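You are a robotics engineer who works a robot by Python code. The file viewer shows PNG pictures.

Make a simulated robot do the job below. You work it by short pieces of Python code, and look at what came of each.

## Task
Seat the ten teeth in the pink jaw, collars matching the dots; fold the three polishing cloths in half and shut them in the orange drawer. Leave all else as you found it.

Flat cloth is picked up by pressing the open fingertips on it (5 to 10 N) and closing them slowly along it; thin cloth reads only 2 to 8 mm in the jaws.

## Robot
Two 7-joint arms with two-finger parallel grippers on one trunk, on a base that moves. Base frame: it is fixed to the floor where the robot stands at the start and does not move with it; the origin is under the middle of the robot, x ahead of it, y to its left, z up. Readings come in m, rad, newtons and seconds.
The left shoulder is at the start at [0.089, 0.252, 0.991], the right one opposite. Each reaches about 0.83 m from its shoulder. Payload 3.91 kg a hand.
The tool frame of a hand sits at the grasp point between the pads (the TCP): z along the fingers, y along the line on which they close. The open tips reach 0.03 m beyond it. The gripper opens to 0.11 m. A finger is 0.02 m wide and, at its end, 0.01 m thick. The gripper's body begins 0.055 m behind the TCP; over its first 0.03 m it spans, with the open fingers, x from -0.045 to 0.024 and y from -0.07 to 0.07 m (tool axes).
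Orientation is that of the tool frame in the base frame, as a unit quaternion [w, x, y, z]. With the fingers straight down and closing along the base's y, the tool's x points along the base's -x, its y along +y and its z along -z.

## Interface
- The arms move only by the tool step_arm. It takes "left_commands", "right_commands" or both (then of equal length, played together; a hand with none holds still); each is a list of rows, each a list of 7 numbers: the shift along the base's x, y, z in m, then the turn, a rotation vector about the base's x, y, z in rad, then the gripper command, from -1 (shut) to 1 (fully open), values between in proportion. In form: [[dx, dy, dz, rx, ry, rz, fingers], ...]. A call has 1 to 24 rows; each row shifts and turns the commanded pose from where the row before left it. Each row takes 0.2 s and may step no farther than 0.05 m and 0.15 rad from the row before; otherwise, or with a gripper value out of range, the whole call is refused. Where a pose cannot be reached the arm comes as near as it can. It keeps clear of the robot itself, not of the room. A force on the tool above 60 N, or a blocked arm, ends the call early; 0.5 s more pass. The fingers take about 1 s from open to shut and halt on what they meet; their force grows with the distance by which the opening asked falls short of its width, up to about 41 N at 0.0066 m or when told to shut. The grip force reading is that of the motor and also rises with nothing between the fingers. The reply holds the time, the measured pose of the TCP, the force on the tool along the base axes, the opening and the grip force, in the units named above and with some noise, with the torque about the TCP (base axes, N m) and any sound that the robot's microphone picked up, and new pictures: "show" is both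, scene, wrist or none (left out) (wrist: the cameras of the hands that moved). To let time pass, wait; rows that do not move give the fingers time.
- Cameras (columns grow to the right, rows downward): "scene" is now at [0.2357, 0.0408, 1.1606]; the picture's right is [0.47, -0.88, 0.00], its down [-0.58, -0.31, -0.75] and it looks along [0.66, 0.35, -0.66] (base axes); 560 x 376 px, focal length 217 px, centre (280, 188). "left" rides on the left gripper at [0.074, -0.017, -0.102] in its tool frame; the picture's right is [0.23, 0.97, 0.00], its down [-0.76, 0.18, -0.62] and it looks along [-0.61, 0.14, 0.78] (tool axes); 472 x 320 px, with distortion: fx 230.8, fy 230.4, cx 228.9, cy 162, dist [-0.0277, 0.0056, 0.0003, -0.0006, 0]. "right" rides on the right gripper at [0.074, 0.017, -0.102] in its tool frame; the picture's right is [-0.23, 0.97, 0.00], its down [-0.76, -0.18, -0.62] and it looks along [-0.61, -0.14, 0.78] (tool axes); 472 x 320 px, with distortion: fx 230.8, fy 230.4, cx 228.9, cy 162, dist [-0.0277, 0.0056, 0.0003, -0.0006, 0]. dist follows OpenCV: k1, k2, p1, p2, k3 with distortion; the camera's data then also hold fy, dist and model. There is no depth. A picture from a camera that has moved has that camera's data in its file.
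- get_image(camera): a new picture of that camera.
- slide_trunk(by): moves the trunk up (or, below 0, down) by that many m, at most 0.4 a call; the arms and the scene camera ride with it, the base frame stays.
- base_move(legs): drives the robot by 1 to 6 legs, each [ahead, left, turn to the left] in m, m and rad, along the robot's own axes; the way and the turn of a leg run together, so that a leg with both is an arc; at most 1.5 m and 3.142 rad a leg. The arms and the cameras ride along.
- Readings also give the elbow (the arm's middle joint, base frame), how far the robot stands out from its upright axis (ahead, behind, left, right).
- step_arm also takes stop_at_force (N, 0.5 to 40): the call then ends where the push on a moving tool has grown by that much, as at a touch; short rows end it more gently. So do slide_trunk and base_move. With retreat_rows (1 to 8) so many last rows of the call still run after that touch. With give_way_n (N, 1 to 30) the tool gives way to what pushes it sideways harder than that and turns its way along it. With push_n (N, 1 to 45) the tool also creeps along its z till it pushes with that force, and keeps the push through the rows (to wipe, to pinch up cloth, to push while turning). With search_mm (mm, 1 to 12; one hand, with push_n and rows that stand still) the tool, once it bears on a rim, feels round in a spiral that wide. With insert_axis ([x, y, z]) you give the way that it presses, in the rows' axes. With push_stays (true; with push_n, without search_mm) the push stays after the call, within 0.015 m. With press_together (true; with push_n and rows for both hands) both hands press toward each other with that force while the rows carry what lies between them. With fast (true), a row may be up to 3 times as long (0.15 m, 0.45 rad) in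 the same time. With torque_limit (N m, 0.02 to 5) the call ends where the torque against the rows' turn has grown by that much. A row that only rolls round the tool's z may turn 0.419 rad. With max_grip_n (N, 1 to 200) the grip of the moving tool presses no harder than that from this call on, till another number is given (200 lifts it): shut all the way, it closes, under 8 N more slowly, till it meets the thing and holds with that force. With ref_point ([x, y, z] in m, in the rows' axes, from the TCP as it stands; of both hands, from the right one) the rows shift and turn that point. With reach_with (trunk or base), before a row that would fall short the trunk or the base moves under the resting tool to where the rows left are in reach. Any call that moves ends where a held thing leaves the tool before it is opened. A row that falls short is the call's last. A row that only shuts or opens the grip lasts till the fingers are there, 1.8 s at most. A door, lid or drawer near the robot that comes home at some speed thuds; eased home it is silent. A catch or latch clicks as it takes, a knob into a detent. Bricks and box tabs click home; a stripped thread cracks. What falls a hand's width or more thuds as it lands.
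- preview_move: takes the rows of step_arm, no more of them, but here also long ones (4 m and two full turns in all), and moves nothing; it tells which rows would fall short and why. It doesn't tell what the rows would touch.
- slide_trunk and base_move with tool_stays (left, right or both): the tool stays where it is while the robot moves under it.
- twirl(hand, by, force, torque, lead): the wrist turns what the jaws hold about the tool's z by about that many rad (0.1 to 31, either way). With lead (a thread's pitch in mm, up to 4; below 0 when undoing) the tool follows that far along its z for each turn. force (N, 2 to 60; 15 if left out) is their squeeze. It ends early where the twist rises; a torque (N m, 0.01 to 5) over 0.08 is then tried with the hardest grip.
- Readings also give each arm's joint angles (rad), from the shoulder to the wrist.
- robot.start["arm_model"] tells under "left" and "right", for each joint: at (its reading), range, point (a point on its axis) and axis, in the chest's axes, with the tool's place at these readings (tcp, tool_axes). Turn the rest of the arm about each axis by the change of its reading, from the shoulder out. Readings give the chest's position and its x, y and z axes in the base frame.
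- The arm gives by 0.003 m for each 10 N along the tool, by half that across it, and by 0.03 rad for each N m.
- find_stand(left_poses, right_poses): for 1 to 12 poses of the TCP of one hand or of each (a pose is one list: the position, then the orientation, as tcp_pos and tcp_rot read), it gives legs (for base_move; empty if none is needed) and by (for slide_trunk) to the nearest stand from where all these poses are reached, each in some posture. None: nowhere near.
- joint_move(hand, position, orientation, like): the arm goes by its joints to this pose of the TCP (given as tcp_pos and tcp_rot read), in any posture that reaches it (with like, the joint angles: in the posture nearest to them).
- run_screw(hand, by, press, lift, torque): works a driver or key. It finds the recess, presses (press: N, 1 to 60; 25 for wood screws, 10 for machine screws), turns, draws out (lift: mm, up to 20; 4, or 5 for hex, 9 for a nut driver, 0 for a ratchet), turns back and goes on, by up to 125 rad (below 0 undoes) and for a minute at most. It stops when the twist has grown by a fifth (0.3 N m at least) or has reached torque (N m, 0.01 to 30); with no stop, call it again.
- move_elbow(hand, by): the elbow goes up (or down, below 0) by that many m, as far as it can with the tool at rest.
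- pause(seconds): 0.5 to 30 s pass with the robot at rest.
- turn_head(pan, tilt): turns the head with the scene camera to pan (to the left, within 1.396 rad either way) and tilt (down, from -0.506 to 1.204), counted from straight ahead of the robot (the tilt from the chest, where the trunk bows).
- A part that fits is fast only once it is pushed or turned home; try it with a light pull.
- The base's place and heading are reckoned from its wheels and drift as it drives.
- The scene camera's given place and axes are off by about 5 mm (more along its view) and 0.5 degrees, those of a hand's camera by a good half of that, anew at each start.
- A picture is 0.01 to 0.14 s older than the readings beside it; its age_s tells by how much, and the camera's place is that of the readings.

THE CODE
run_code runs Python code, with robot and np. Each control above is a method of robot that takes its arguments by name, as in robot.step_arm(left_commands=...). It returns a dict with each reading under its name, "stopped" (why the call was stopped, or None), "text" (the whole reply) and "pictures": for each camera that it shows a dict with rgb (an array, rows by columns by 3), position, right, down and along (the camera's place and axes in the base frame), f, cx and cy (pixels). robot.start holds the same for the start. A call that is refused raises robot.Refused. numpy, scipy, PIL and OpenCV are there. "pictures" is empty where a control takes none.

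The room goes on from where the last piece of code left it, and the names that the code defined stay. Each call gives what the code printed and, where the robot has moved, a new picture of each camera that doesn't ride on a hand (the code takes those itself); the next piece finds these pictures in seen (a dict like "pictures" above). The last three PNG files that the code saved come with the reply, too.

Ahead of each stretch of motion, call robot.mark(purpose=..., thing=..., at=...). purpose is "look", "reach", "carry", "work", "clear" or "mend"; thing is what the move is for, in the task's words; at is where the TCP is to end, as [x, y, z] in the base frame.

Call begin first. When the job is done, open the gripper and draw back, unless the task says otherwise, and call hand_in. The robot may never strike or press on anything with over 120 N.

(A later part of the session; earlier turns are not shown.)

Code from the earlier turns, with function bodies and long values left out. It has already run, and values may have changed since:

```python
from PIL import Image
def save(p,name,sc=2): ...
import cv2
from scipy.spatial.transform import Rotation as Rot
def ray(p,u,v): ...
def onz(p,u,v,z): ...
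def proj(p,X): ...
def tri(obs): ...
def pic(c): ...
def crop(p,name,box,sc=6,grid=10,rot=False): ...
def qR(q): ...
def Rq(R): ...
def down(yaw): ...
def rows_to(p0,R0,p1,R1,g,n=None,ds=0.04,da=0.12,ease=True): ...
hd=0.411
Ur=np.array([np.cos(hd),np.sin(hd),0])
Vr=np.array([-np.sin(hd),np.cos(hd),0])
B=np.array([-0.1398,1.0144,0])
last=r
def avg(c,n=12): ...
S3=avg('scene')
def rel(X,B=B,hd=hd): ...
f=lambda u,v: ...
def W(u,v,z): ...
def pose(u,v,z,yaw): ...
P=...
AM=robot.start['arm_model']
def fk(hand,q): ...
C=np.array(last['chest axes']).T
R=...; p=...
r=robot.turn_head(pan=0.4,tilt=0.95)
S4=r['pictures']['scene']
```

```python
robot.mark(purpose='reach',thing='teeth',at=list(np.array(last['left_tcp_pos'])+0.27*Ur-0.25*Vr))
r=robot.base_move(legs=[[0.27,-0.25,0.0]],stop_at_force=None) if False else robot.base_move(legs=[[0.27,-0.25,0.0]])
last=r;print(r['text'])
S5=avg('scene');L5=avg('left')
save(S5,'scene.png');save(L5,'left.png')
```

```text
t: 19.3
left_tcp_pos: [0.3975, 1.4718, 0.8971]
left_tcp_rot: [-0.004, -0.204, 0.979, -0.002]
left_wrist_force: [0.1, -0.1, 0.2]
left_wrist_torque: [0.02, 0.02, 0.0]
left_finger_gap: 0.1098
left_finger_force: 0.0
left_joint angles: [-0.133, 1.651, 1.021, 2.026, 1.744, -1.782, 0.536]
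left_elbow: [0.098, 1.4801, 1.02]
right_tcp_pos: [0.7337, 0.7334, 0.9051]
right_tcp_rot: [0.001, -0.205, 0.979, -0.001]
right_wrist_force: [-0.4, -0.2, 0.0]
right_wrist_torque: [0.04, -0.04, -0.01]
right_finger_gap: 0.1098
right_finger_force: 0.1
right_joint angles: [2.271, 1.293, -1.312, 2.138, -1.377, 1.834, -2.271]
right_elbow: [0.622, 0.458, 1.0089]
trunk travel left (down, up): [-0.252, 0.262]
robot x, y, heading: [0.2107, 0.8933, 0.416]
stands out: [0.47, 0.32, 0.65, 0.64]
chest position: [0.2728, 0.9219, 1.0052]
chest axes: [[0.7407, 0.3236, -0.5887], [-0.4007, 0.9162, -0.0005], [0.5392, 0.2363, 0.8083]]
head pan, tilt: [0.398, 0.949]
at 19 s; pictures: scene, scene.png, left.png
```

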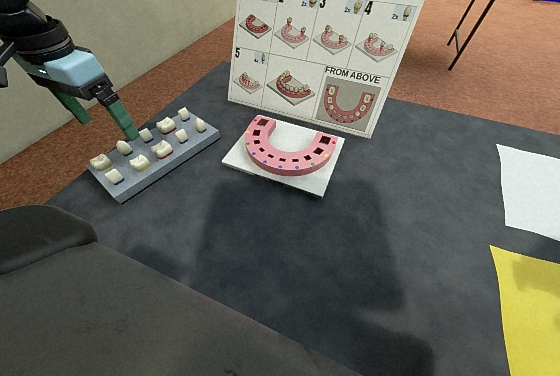

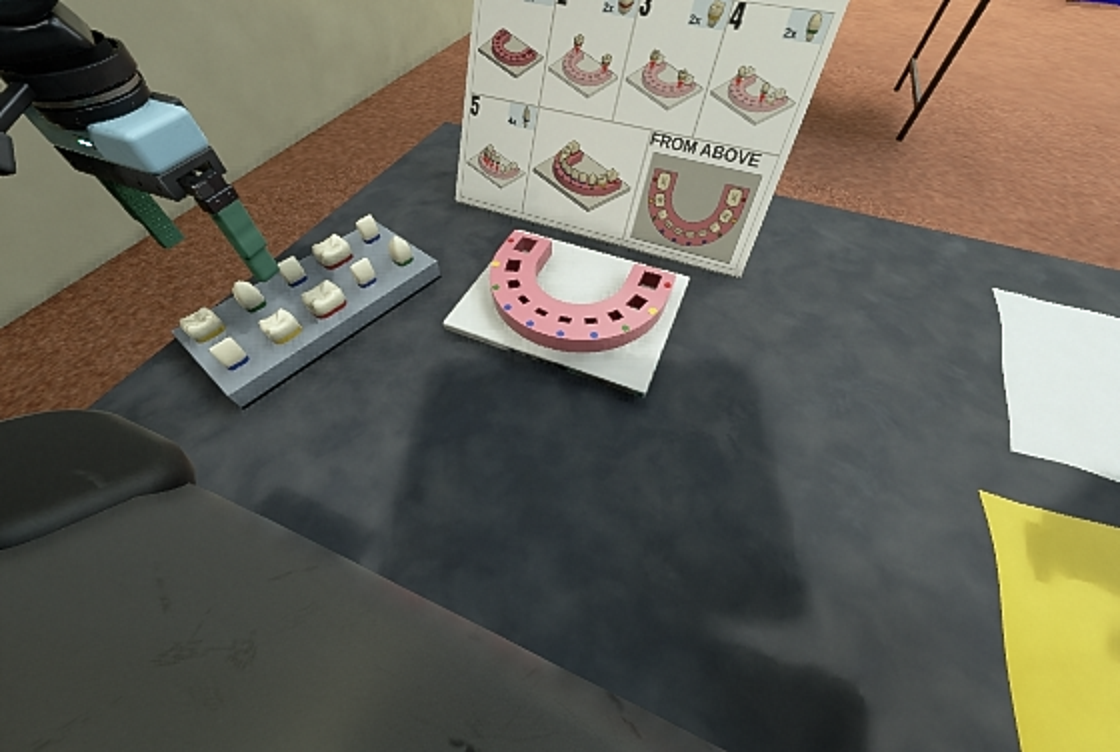

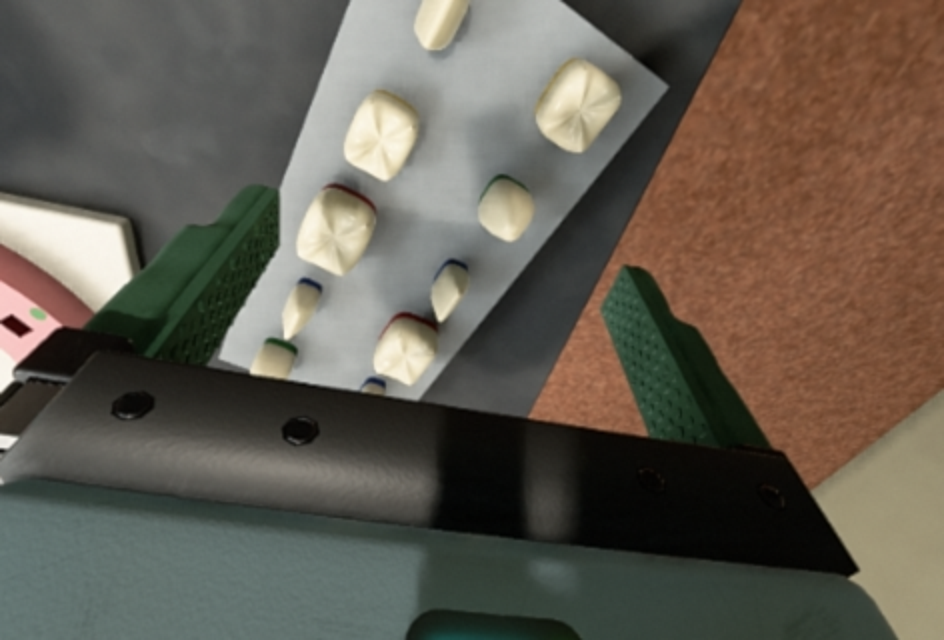

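```python
crop(S5,'a.png',(80,100,225,208),8,10)
crop(S5,'b.png',(215,105,350,202),9,10)
crop(L5,'c.png',(100,0,345,205),5,10)
print(S5['position'],L5['position'])
```

```text
[0.4027 1.0104 1.1443] [0.338  1.4254 1.    ]
at 19 s; pictures: a.png, b.png, c.png
```

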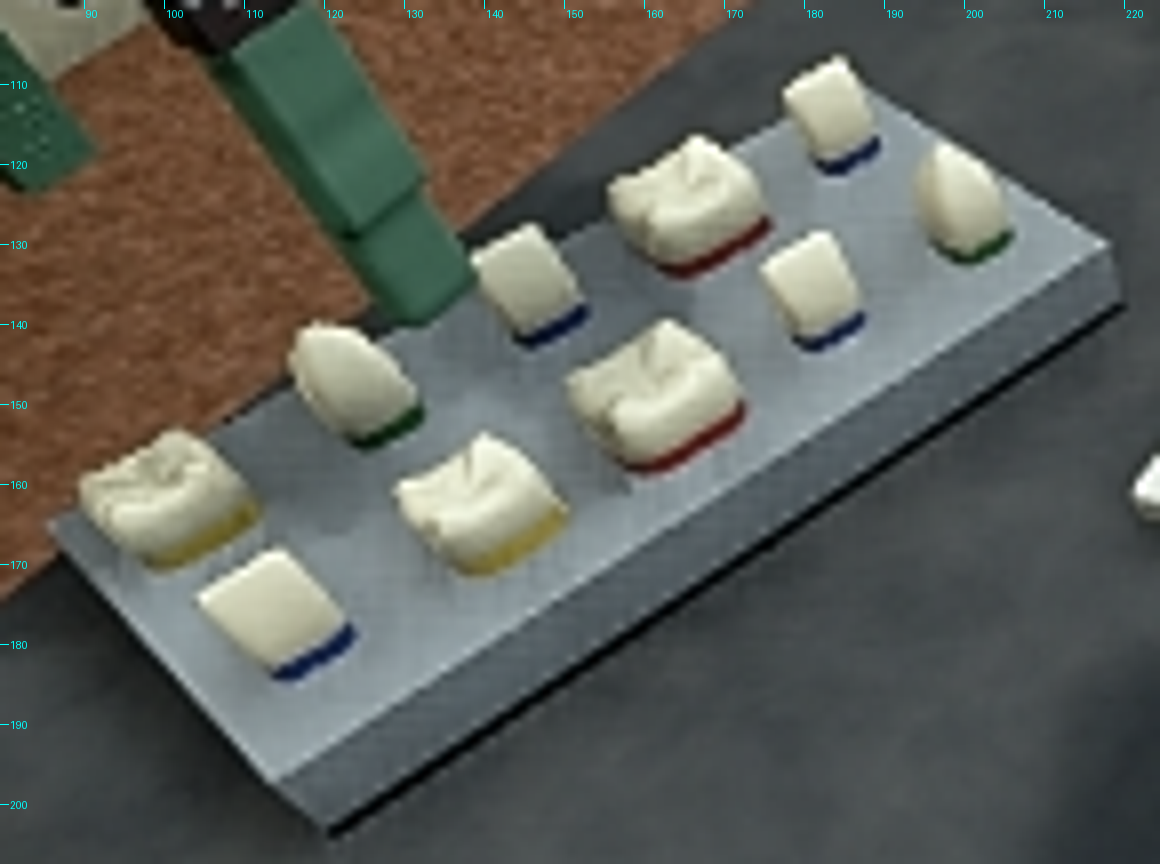

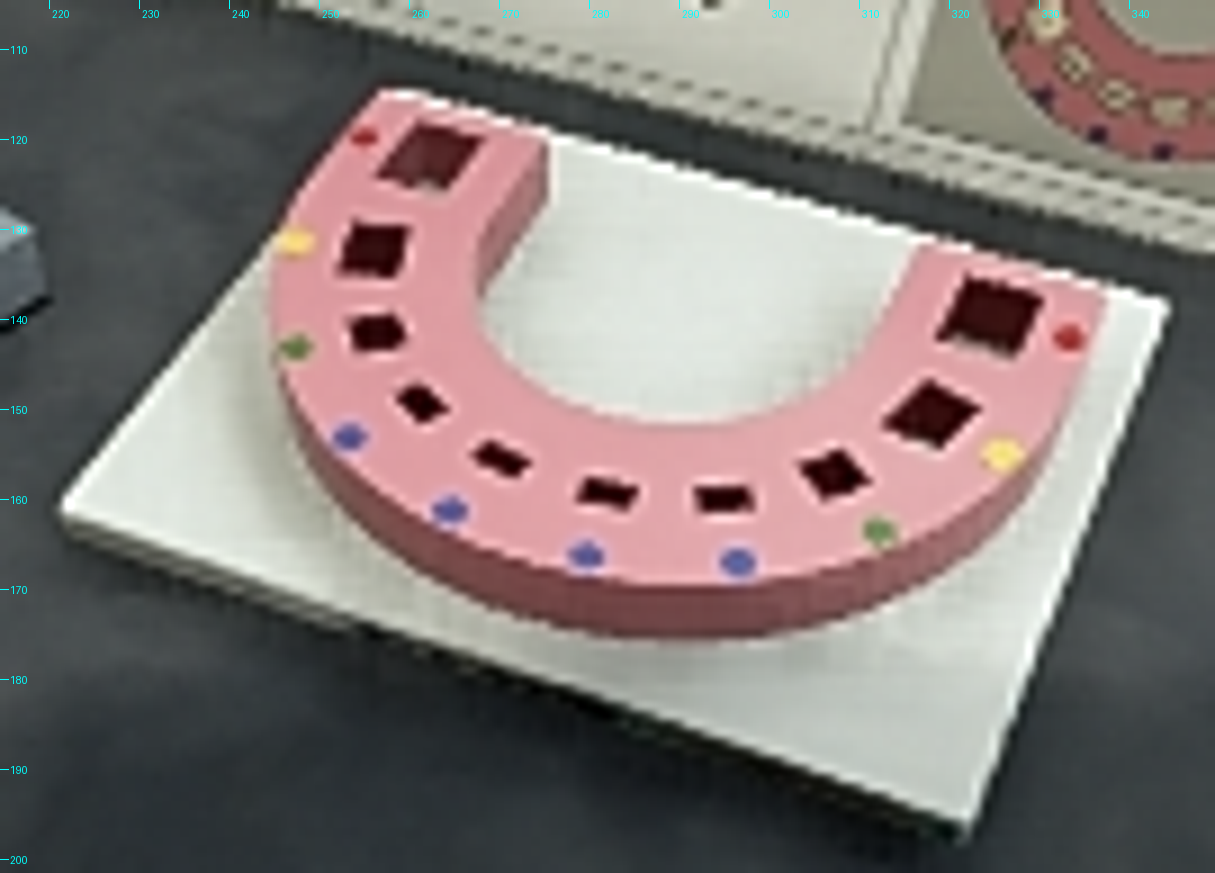

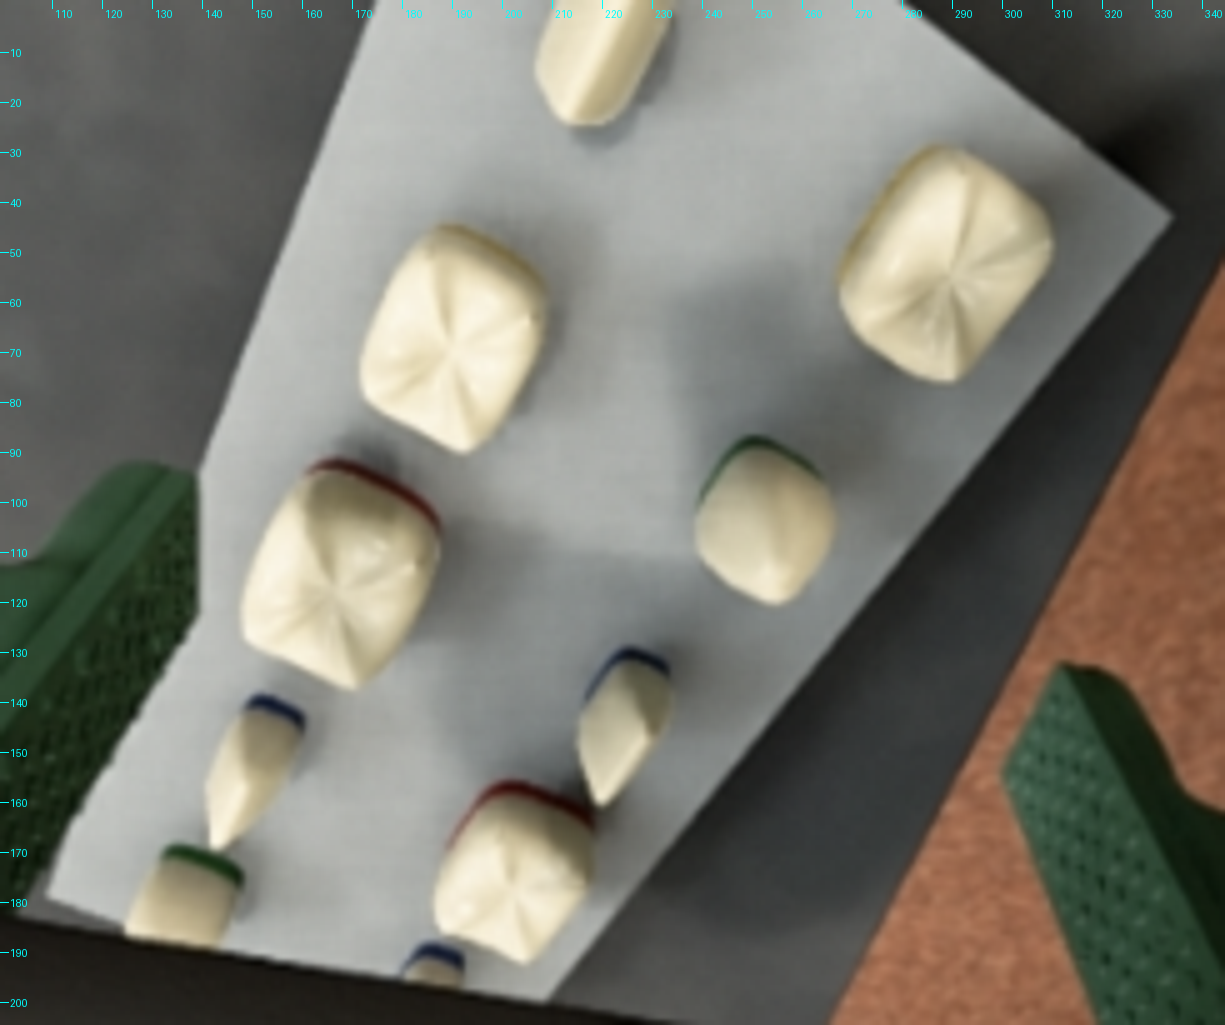

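```python
fa=lambda u,v:(80+u/8-.5,100+v/8-.5)
fb=lambda u,v:(215+u/9-.5,105+v/9-.5)
fc=lambda u,v:(100+u/5-.5,0+v/5-.5)
print('tray corner NL',tri([(S5,*fa(46,525)),(L5,*fc(1174,216))]))
print('tray corner FR',tri([(S5,*fa(1109,243)),(L5,*fc(46,897))]))
print('molar R pit',tri([(S5,*fa(645,395)),(L5,*fc(333,595))]))
print('molar L pit',tri([(S5,*fa(680,193)),(L5,*fc(512,882))]))
print('canine tip',tri([(S5,*fa(312,326)),(L5,*fc(768,578))]))
print('incisor far end',tri([(S5,*fa(822,231)),(L5,*fc(216,848))]))
print('plate NL',tri([(S5,*fb(60,508)),(L5,124/2,218/2)]))
print('green dot',tri([(S5,*fb(295,347)),(L5,38/2,314/2)]))
for z in (0.765,0.77,0.775):
    a=onz(L5,*fc(1174,216),z);b=onz(L5,*fc(46,897),z);c=onz(L5,*fc(548,1002),z);d=onz(L5,*fc(380,0),z)
    print(z,a,b,np.arctan2(*(c-a)[1::-1]),np.arctan2(*(b-d)[1::-1]),np.linalg.norm(a-b))
```

```text
tray corner NL (array([0.317 , 1.5142, 0.8001]), [0.0006, 0.0006])
tray corner FR (array([0.584 , 1.422 , 0.7913]), [0.004, 0.004])
molar R pit (array([0.4511, 1.4383, 0.8102]), [0.0001, 0.0001])
molar L pit (array([0.4938, 1.5039, 0.8121]), [0.004, 0.004])
canine tip (array([0.395 , 1.4915, 0.8331]), [0.0017, 0.0017])
incisor far end (array([0.5126, 1.4459, 0.8226]), [0.0033, 0.0033])
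plate NL (array([0.5348, 1.3464, 0.7744]), [0.0054, 0.0054])
green dot (array([0.6022, 1.3292, 0.7993]), [0.0036, 0.0036])
0.765 [0.3139 1.5299 0.765 ] [0.6085 1.4202 0.765 ] 0.10076127352142976 0.10327188867805329 0.3143563597454969
0.77 [0.3144 1.5277 0.77  ] [0.6028 1.4203 0.77  ] 0.10076127352143009 0.10327188867805276 0.30766792655942243
0.775 [0.315  1.5255 0.775 ] [0.597  1.4204 0.775 ] 0.10076127352142955 0.10327188867805315 0.30097949337334806
at 19 s; pictures: none, as the robot has not moved
```

```python
def G(gap): return float(np.clip(gap/0.055-1,-1,1))
ST={}
def upd(r):
    global last
    if 'left_tcp_pos' in r: last=r
    return r
def cur(h): return np.array(last[h+'_tcp_pos'],float),qR(last[h+'_tcp_rot'])
def yaw_of(R):
    x=-R.apply([1,0,0]);return float(np.arctan2(x[1],x[0]))
def brief(r,hs=('left',)):
    for h in hs:
        R=qR(r[h+'_tcp_rot'])
        print(h,'t',r['t'],'pos',r[h+'_tcp_pos'],'yaw %.3f'%yaw_of(R),'zax',R.apply([0,0,1]).round(3),'F',r[h+'_wrist_force'],'T',r[h+'_wrist_torque'],'gap',r[h+'_finger_gap'],r[h+'_finger_force'],'| stopped:',r['stopped'])
    std=('t:','left_','right_','trunk travel','robot x','stands out','chest','head pan')
    for l in r['text'].split('\n'):
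        if not l.startswith(std): print('   >',l)
def path_rows(p0,R0,pts,R1,g,ds=0.04,da=0.13,blend=0.03,n=None,rot_span=(0,1),g_from=None,g_at=0.0):
    # polyline with rounded corners and eased speed; rotation spread along rot_span of the rows
    P=[np.array(p0,float)]+[np.array(p,float) for p in pts]
    Q=[P[0]]
    for i in range(1,len(P)-1):
        a=P[i-1]-P[i];b=P[i+1]-P[i];la=np.linalg.norm(a);lb=np.linalg.norm(b)
        if la<1e-6 or lb<1e-6: continue
        A=P[i]+a/la*min(blend,la*(1 if i==1 else .5));Bq=P[i]+b/lb*min(blend,lb*(1 if i==len(P)-2 else .5))
        for t in np.linspace(0,1,12): Q.append((1-t)**2*A+2*t*(1-t)*P[i]+t*t*Bq)
    Q.append(P[-1]);Q=np.array(Q)
    sL=np.r_[0,np.cumsum(np.linalg.norm(np.diff(Q,axis=0),axis=1))]
    rv=(R1*R0.inv()).as_rotvec() if not isinstance(R1,np.ndarray) else R1
    def prof(n):
        w=np.ones(n)
        if n>=3: w[0]=.55;w[-1]=.45
        if n>=6: w[0]=.4;w[1]=.8;w[-2]=.7;w[-1]=.3
        return np.r_[0,np.cumsum(w)]/w.sum()
    def make(n):
        f=prof(n);s=f*sL[-1]
        X=np.stack([np.interp(s,sL,Q[:,k]) for k in range(3)],1) if sL[-1]>1e-9 else np.repeat(Q[:1],n+1,0)
        fr=np.clip((f-rot_span[0])/(rot_span[1]-rot_span[0]),0,1)
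        return np.diff(X,axis=0),np.diff(fr)[:,None]*rv,f
    if n is None:
        n=1
        while True:
            d,w,f=make(n)
            if np.linalg.norm(d,axis=1).max()<=ds and np.linalg.norm(w,axis=1).max()<=da: break
            n+=1
    d,w,f=make(n)
    return [list(map(float,list(d[i])+list(w[i])+[g if (g_from is None or f[i+1]>=g_at) else g_from])) for i in range(n)]
def step(h,rows,**kw):
    kw.setdefault('show','none')
    for i in range(0,len(rows),24):
        r=upd(robot.step_arm(**{h+'_commands':rows[i:i+24]},**kw))
        if r['stopped']: break
    brief(r,(h,));return r
def go(h,pts,R1,g,pk={},**kw):
    p0,R0=cur(h)
    if np.ndim(pts)==1: pts=[pts]
    return step(h,path_rows(p0,R0,pts,R1,g,**pk),**kw)
VIEWS=[]
def look(c='left',n=10,tag=''):
    p=avg(c,n);p['tag']=tag;p['tcp']=cur(c) if c!='scene' else None
    VIEWS.append(p);return p
L5['tcp']=cur('left');L5['tag']='L5';VIEWS.append(L5)
TY=0.102
m1=np.array([0.453,1.438])
robot.mark(purpose='reach',thing='red-collared molar',at=[m1[0],m1[1],0.885])
r=go('left',[m1[0],m1[1],0.885],down(TY),G(0.052))
L6=look(tag='L6');save(L6,'left.png');crop(L6,'c.png',(130,0,375,205),5,10)
```

```text
left t 20.5 pos [0.4546, 1.4378, 0.8852] yaw 0.102 zax [-0.004 -0.002 -1.   ] F [0.0, -0.2, 0.0] T [0.02, 0.0, 0.0] gap 0.0521 0.0 | stopped: None
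   > left joints allow a turn about the tool's z of: [3.316, -2.618]
at 20 s; pictures: scene, left.png, c.png
```

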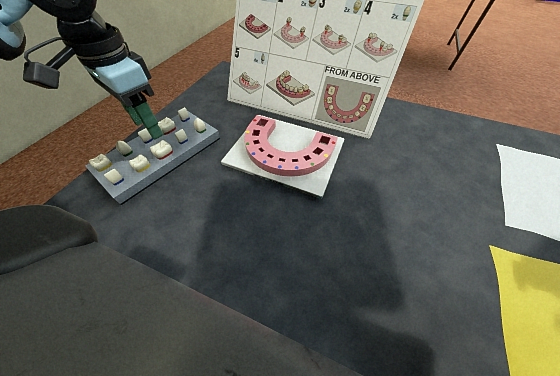

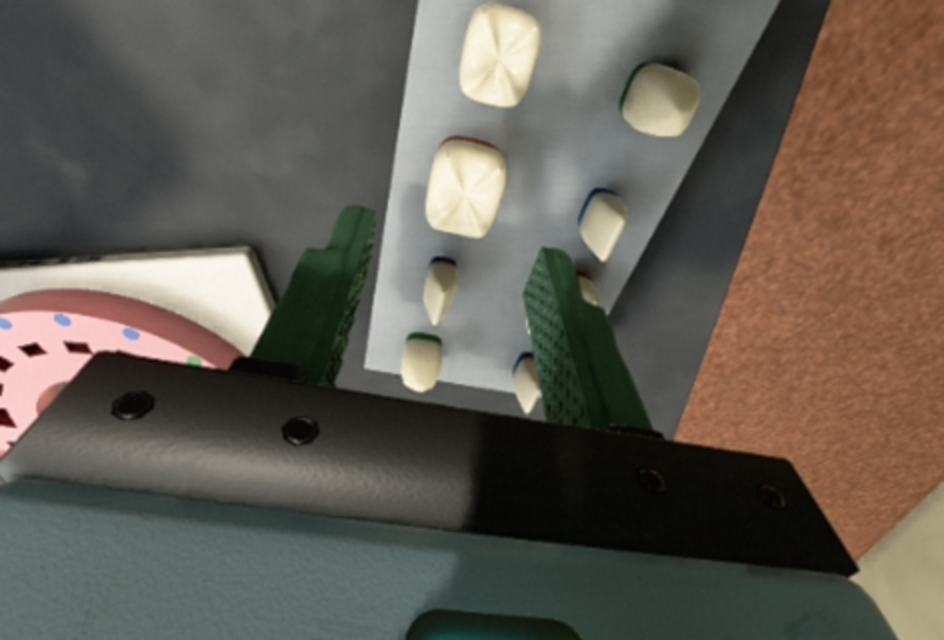

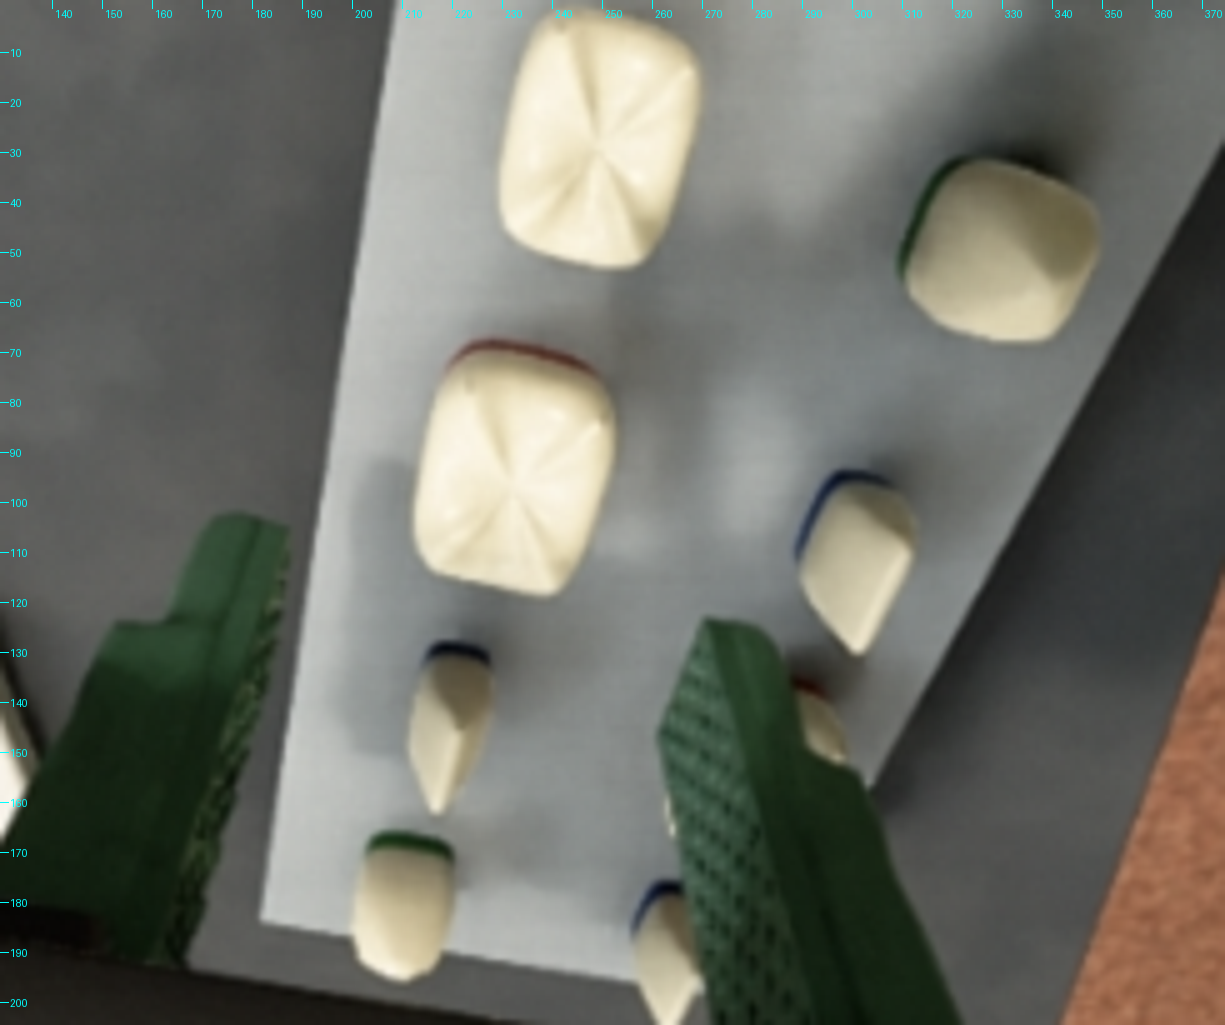

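```python
fd=lambda u,v:(130+u/5-.5,0+v/5-.5)
for nm,a,b in [('tray FR',(46,897),(260,920)),('molar pit',(333,595),(512,482)),('premolar pit',(452,350),(597,150)),('canine tip',(768,578),(1057,283)),('inc R far',(216,848),(437,812)),('inc L far',(601,803),(858,653))]:
    print(nm,tri([(L5,*fc(*a)),(L6,*fd(*b))]))
print('plate',tri([(L5,124/2,218/2),(L6,249/2,249/2)]))
print('green',tri([(L5,38/2,314/2),(L6,194/2,362/2)]))
def toolcam(p):
    t,R=p['tcp'];q=dict(p);Ri=R.inv()
    q['position']=Ri.apply(p['position']-t)
    for k in('right','down','along'): q[k]=Ri.apply(p[k])
    return q
T5,T6=toolcam(L5),toolcam(L6)
print(T6['position'],T6['right'],T6['along'])
for T,g in((T5,.1098),(T6,.0521)):
    print(proj(T,[[.01,g/2,.03],[-.01,g/2,.03],[.01,-g/2,.03],[-.01,-g/2,.03]]))
print(fc(1062,663),fc(1001,770),fc(199,470),fc(199,610))
print(fd(706,619),fd(657,737),fd(289,527))
# fingertip corner by the two openings (pure shift along y)
def sh(T,dy):
    q=dict(T);q['position']=T['position']-np.array([0,dy,0]);return q
print(tri([(sh(T5,.0549),*fc(1062,663)),(sh(T6,.02605),*fd(706,619)),]),tri([(sh(T5,.0549),*fc(1001,770)),(sh(T6,.02605),*fd(657,737))]),tri([(sh(T5,-.0549),*fc(199,470)),(sh(T6,-.02605),*fd(289,527))]))
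print(tri([(sh(T5,.0549),*fc(1062,663)),(sh(T6,.02605),*fd(706,619)),(sh(T5,-.0549),*fc(199,470)),(sh(T6,-.02605),*fd(289,527))]))
```

```text
tray FR (array([0.5881, 1.4204, 0.7826]), [0.0002, 0.0002])
molar pit (array([0.454 , 1.4385, 0.8049]), [0.0002, 0.0002])
premolar pit (array([0.4049, 1.4341, 0.7969]), [0.0002, 0.0002])
canine tip (array([0.3959, 1.4939, 0.826 ]), [0.0003, 0.0003])
inc R far (array([0.5204, 1.446 , 0.8101]), [0.0001, 0.0001])
inc L far (array([0.4615, 1.5058, 0.8098]), [0.0004, 0.0004])
plate (array([0.5455, 1.3394, 0.7539]), [0.0007, 0.0007])
green (array([0.614 , 1.3228, 0.786 ]), [0.0, 0.0])
[ 0.0736 -0.019  -0.1024] [ 0.227   0.9739 -0.0005] [-0.6074  0.1419  0.7816]
[[315.0242 130.9199]
 [302.4635 154.3662]
 [145.7272  94.8659]
 [145.3755 123.649 ]]
[[274.4683 121.5283]
 [264.5637 146.3553]
 [194.0458 104.3757]
 [189.9455 131.7446]]
(311.9, 132.1) (299.7, 153.5) (139.3, 93.5) (139.3, 121.5)
(270.7, 123.3) (260.9, 146.9) (187.3, 104.9)
(array([ 0.0093, -0.0026,  0.0282]), [0.0002, 0.0002]) (array([-0.0093, -0.003 ,  0.0282]), [0.0005, 0.0005]) (array([ 0.0091, -0.004 ,  0.0305]), [0.0006, 0.0006])
(array([ 0.0104, -0.0033,  0.0269]), [0.0002, 0.0007, 0.001, 0.0005])
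at 20 s; pictures: none, as the robot has not moved
```

```python
def ortho(p,z,c,yaw,size=(0.12,0.09),res=0.0001,name=None,marks=()):
    # top view on plane z; picture up = heading yaw, picture left = +90 deg
    w,h=int(size[0]/res),int(size[1]/res)
    e1=np.array([np.cos(yaw),np.sin(yaw)]);e2=np.array([-np.sin(yaw),np.cos(yaw)])
    gx,gy=np.meshgrid((np.arange(w)-w/2)*res,(np.arange(h)-h/2)*res)
    X=np.array(c)[:2]-gy[...,None]*e1-gx[...,None]*e2
    X=np.concatenate([X,np.full((h,w,1),z)],2).reshape(-1,3)
    uv=projf(p,X).reshape(h,w,2).astype(np.float32)
    im=cv2.remap(p.get('f32',p['rgb'].astype(np.float32)),uv[...,0],uv[...,1],cv2.INTER_CUBIC)
    if name:
        o=np.clip(im,0,255).astype(np.uint8).copy()
        for k in np.arange(-30,31)*0.01:
            a=int(w/2+k/res);b=int(h/2+k/res)
            cv2.line(o,(a,0),(a,10),(0,255,255));cv2.line(o,(0,b),(10,b),(0,255,255))
        for m in marks:
            m=np.atleast_2d(m);q=np.stack([w/2-((m[:,:2]-np.array(c)[:2])@e2)/res,h/2-((m[:,:2]-np.array(c)[:2])@e1)/res],1)
            if len(m)==1: cv2.drawMarker(o,tuple(int(round(v)) for v in q[0]),(0,200,255),cv2.MARKER_CROSS,16)
            else: cv2.polylines(o,[np.round(q).astype(np.int32)],True,(0,200,255),1)
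        Image.fromarray(o).save(name)
    return im
def projf(p,X):
    X=np.atleast_2d(np.array(X,float))-p['position']
    z=X@p['along'];x=X@p['right']/z;y=X@p['down']/z
    if 'dist' in p:
        k1,k2,p1,p2,k3=p['dist'];r2=x*x+y*y;d=1+k1*r2+k2*r2*r2
        x,y=x*d+2*p1*x*y+p2*(r2+2*x*x),y*d+p1*(r2+2*y*y)+2*p2*x*y
        return np.stack([p['cx']+p['f']*x,p['cy']+p['fy']*y],1)
    return np.stack([p['cx']+p['f']*x,p['cy']+p['f']*y],1)
r=go('left',[0.4537,1.4415,0.85],down(TY),G(0.052))
L7=look(tag='L7');crop(L7,'c.png',(130,0,375,205),5,10)
```

```text
left t 21.1 pos [0.4532, 1.4412, 0.8496] yaw 0.102 zax [ 0.002  0.004 -1.   ] F [0.0, -0.4, 0.2] T [0.07, 0.0, 0.01] gap 0.0521 0.1 | stopped: None
   > left joints allow a turn about the tool's z of: [3.316, -2.618]
at 21 s; pictures: scene, c.png
```

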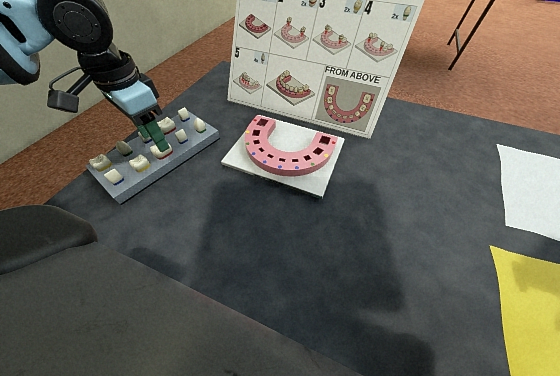

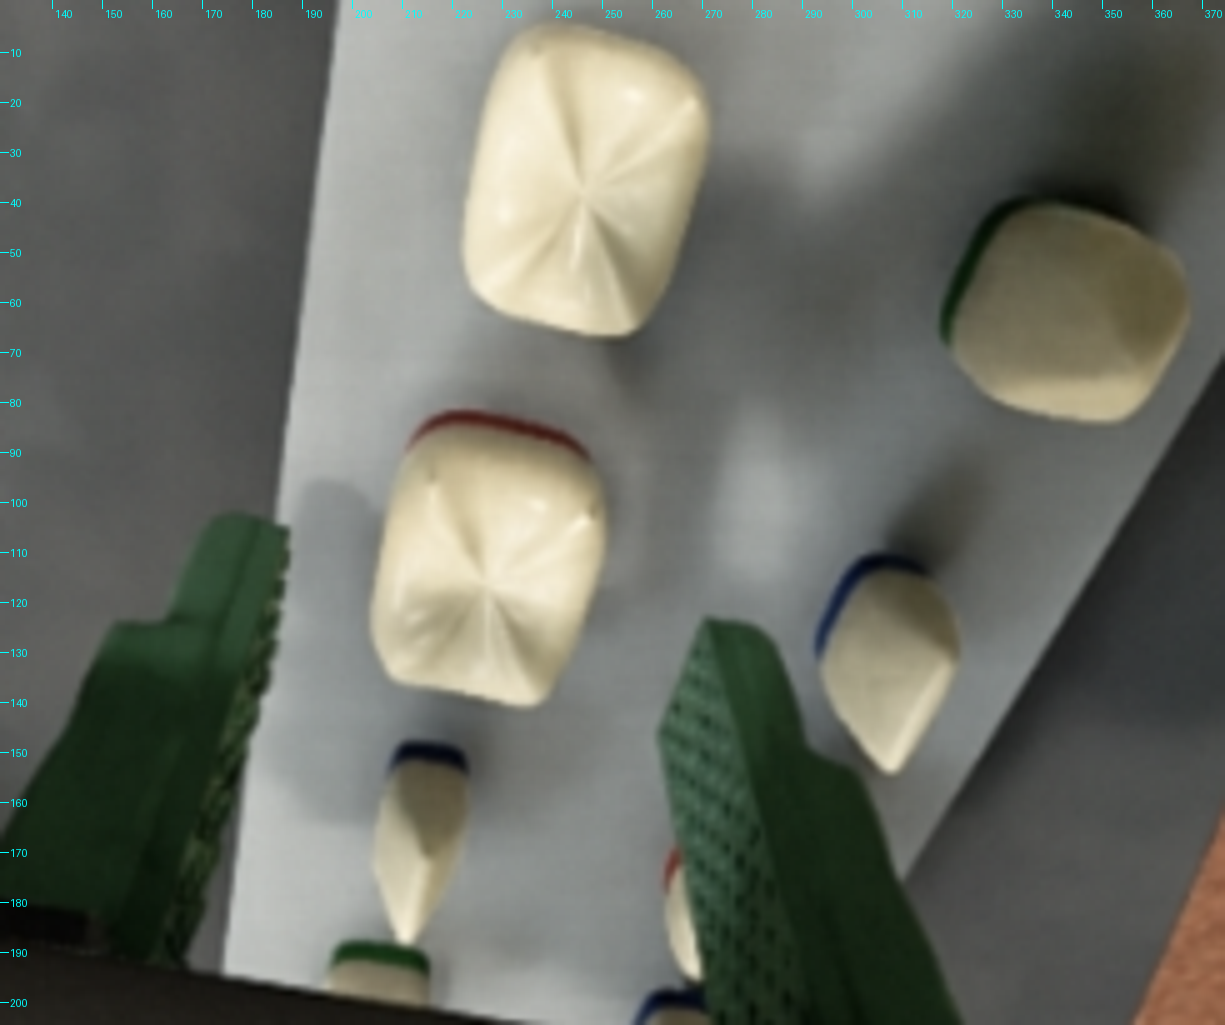

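```python
for nm,a,b,c in [('molar pit',(333,595),(512,482),(485,585)),('premolar pit',(452,350),(597,150),(585,193)),('canine tip',(768,578),(1057,283),(1135,338)),('inc R far',(216,848),(437,812),(405,945)),('inc L far',(601,803),(858,653),(893,772))]:
    print(nm,tri([(L5,*fc(*a)),(L6,*fd(*b)),(L7,*fd(*c))]))
for p,a,b in((L6,(394,0),(260,920)),(L7,(338,0),(224,970))):
    A=onz(p,*fd(*a),0.782);Bq=onz(p,*fd(*b),0.782);print(A,Bq,np.arctan2(*(Bq-A)[1::-1]))
_=ortho(L7,0.782,(0.46,1.465),TY,(0.16,0.2),0.0002,'a.png')
_=ortho(L5,0.782,(0.46,1.465),TY,(0.16,0.3),0.00025,'b.png')
```

```text
molar pit (array([0.4542, 1.4384, 0.8048]), [0.0002, 0.0003, 0.0004])
premolar pit (array([0.4047, 1.4341, 0.7976]), [0.0002, 0.0003, 0.0002])
canine tip (array([0.3955, 1.4938, 0.8242]), [0.0009, 0.0013, 0.0021])
inc R far (array([0.5176, 1.4455, 0.8138]), [0.0006, 0.0001, 0.0006])
inc L far (array([0.4601, 1.5048, 0.8126]), [0.0007, 0.0004, 0.0005])
[0.3981 1.4005 0.782 ] [0.5886 1.4203 0.782 ] 0.10370718252111318
[0.3966 1.3999 0.782 ] [0.5695 1.4184 0.782 ] 0.10654756040993324
at 21 s; pictures: a.png, b.png
```

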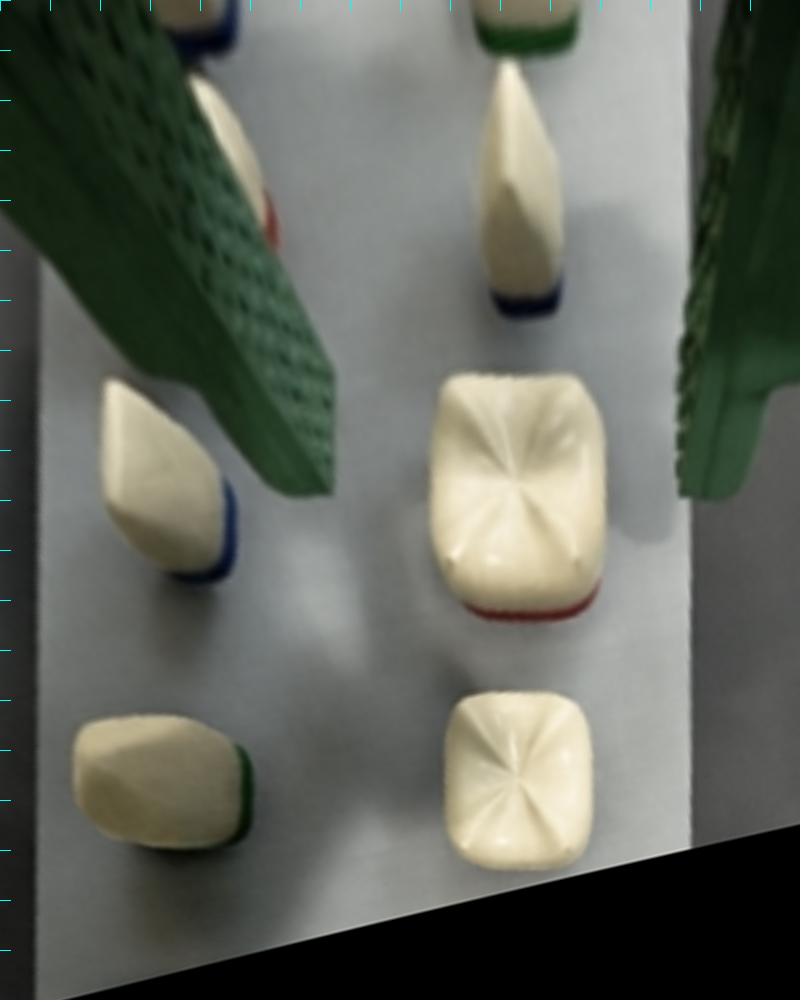

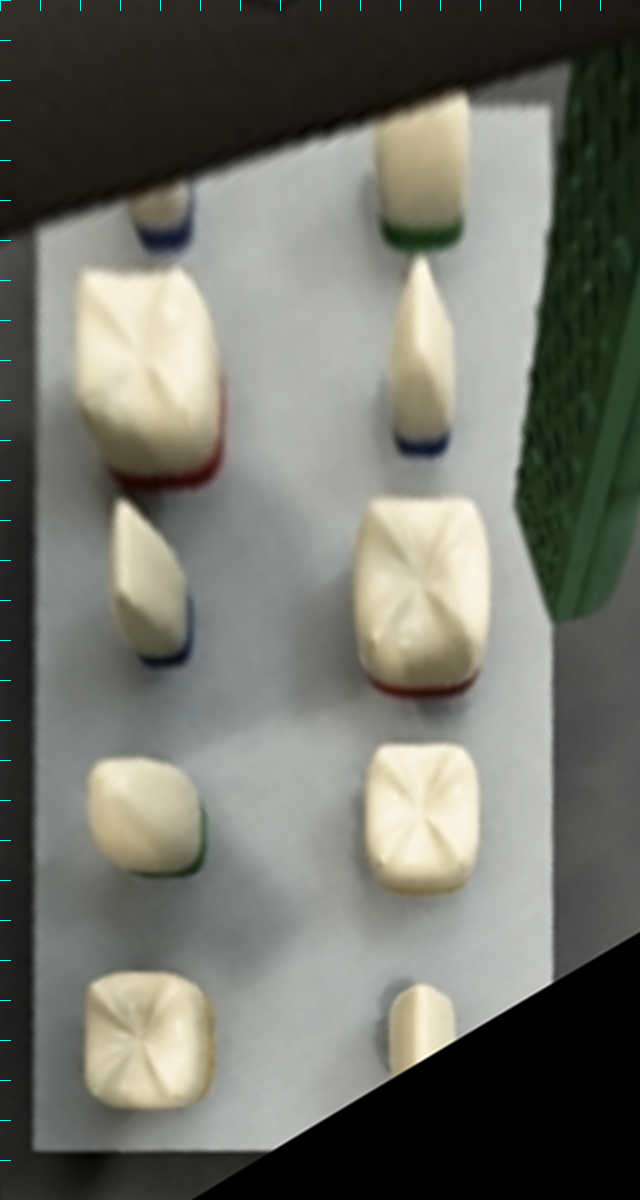

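```python
robot.mark(purpose='reach',thing='red-collared molar',at=[0.4540,1.4419,0.817])
r=go('left',[0.4540,1.4419,0.817],down(TY),G(0.052),pk=dict(n=3))
L8=look(tag='L8')
r=step('left',[[0,0,0,0,0,0,-1]],max_grip_n=200)
L9=look(tag='L9');crop(L8,'b.png',(150,50,310,205),6,10);crop(L9,'c.png',(150,50,310,205),6,10)
```

```text
left t 22.0 pos [0.4535, 1.4416, 0.8169] yaw 0.102 zax [ 0.002  0.004 -1.   ] F [0.2, -0.4, 0.3] T [0.05, 0.03, 0.01] gap 0.0521 0.0 | stopped: None
   > left joints allow a turn about the tool's z of: [3.316, -2.618]
left t 22.8 pos [0.4534, 1.4416, 0.817] yaw 0.102 zax [ 0.002  0.004 -1.   ] F [0.2, 0.1, 0.7] T [0.0, 0.03, 0.01] gap 0.0293 40.8 | stopped: None
   > left joints allow a turn about the tool's z of: [3.316, -2.618]
at 23 s; pictures: scene, b.png, c.png
```

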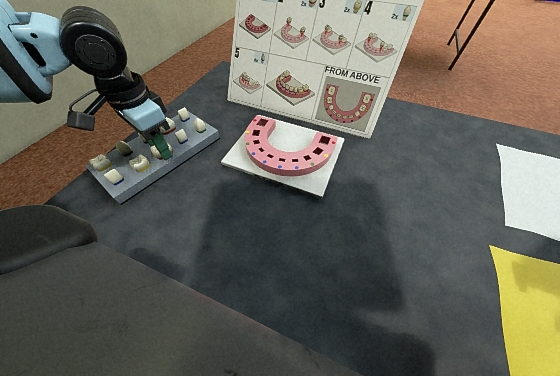

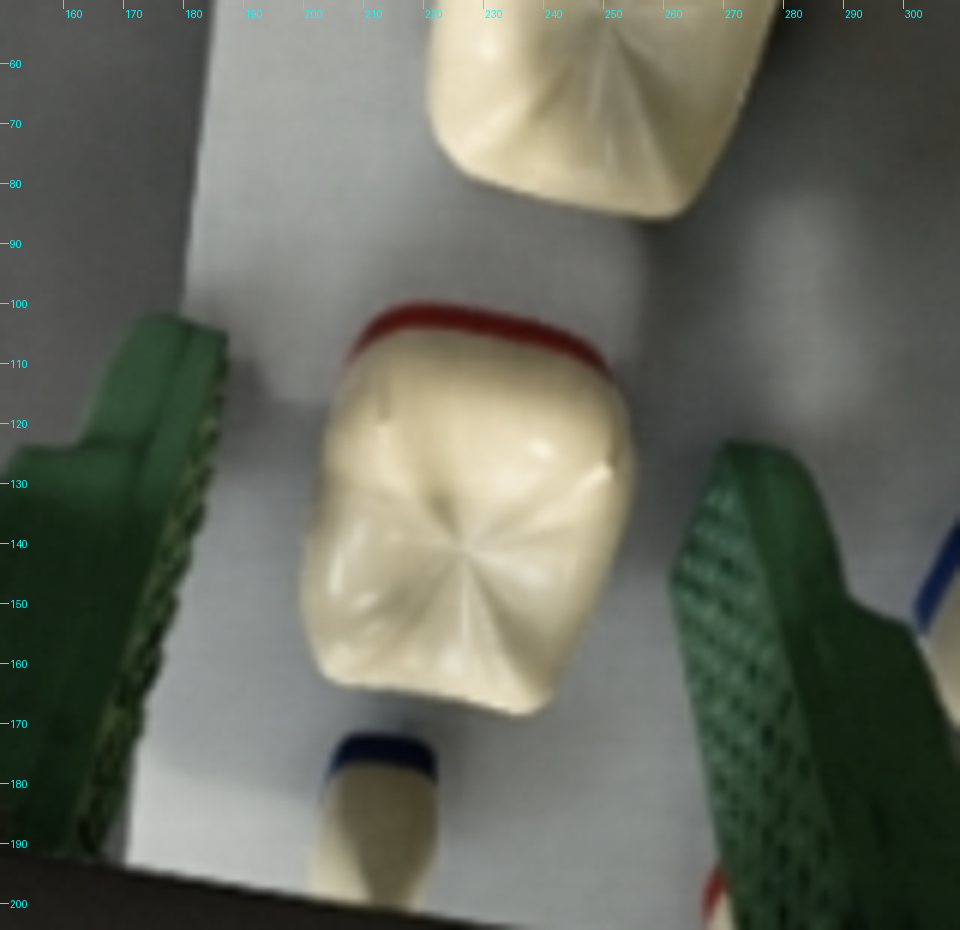

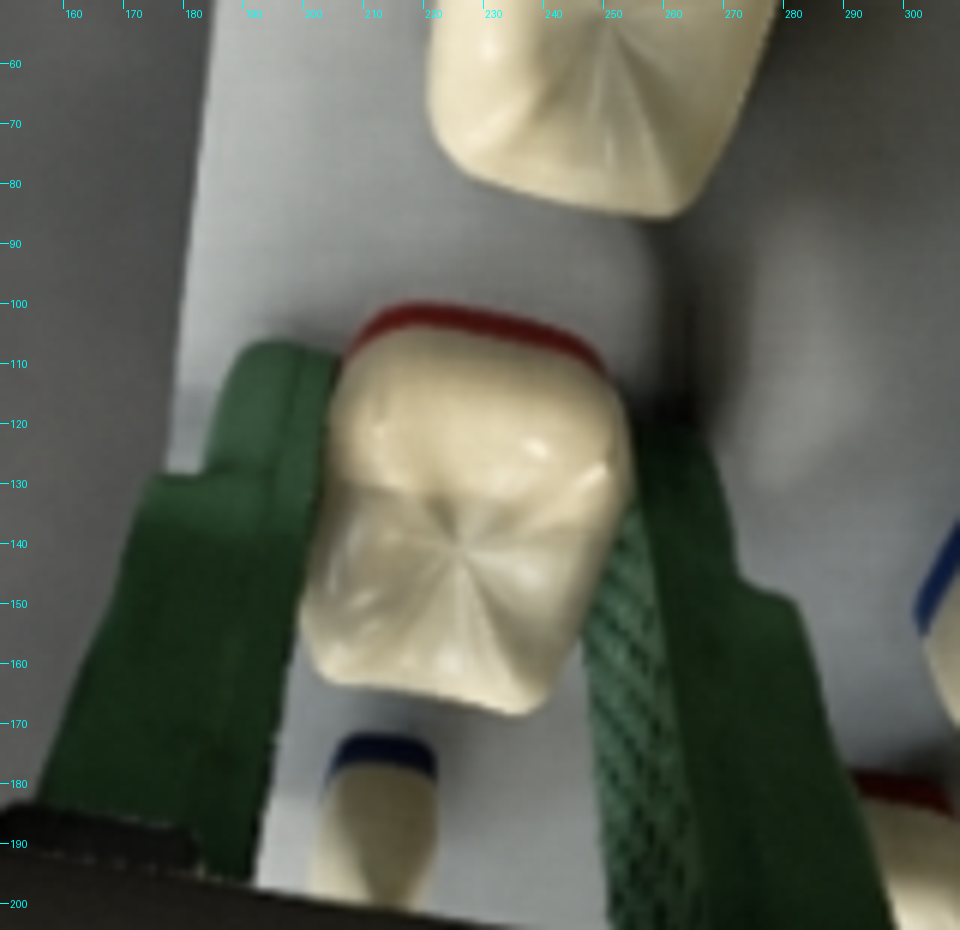

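```python
gp,gR=cur('left')
robot.mark(purpose='carry',thing='red-collared molar',at=[0.4534,1.4416,0.887])
r=go('left',gp+[0,0,0.07],gR,-1,pk=dict(ds=0.02))
L10=look(tag='L10');crop(L10,'c.png',(150,30,310,205),6,10)
S6=look('scene');crop(S6,'a.png',(80,60,225,208),6,10)
```

```text
left t 24.2 pos [0.4535, 1.4421, 0.8879] yaw 0.102 zax [ 0.004  0.004 -1.   ] F [0.1, -0.5, -0.6] T [0.06, 0.02, 0.0] gap 0.0293 40.6 | stopped: None
   > left joints allow a turn about the tool's z of: [3.316, -2.618]
at 24 s; pictures: scene, c.png, a.png
```

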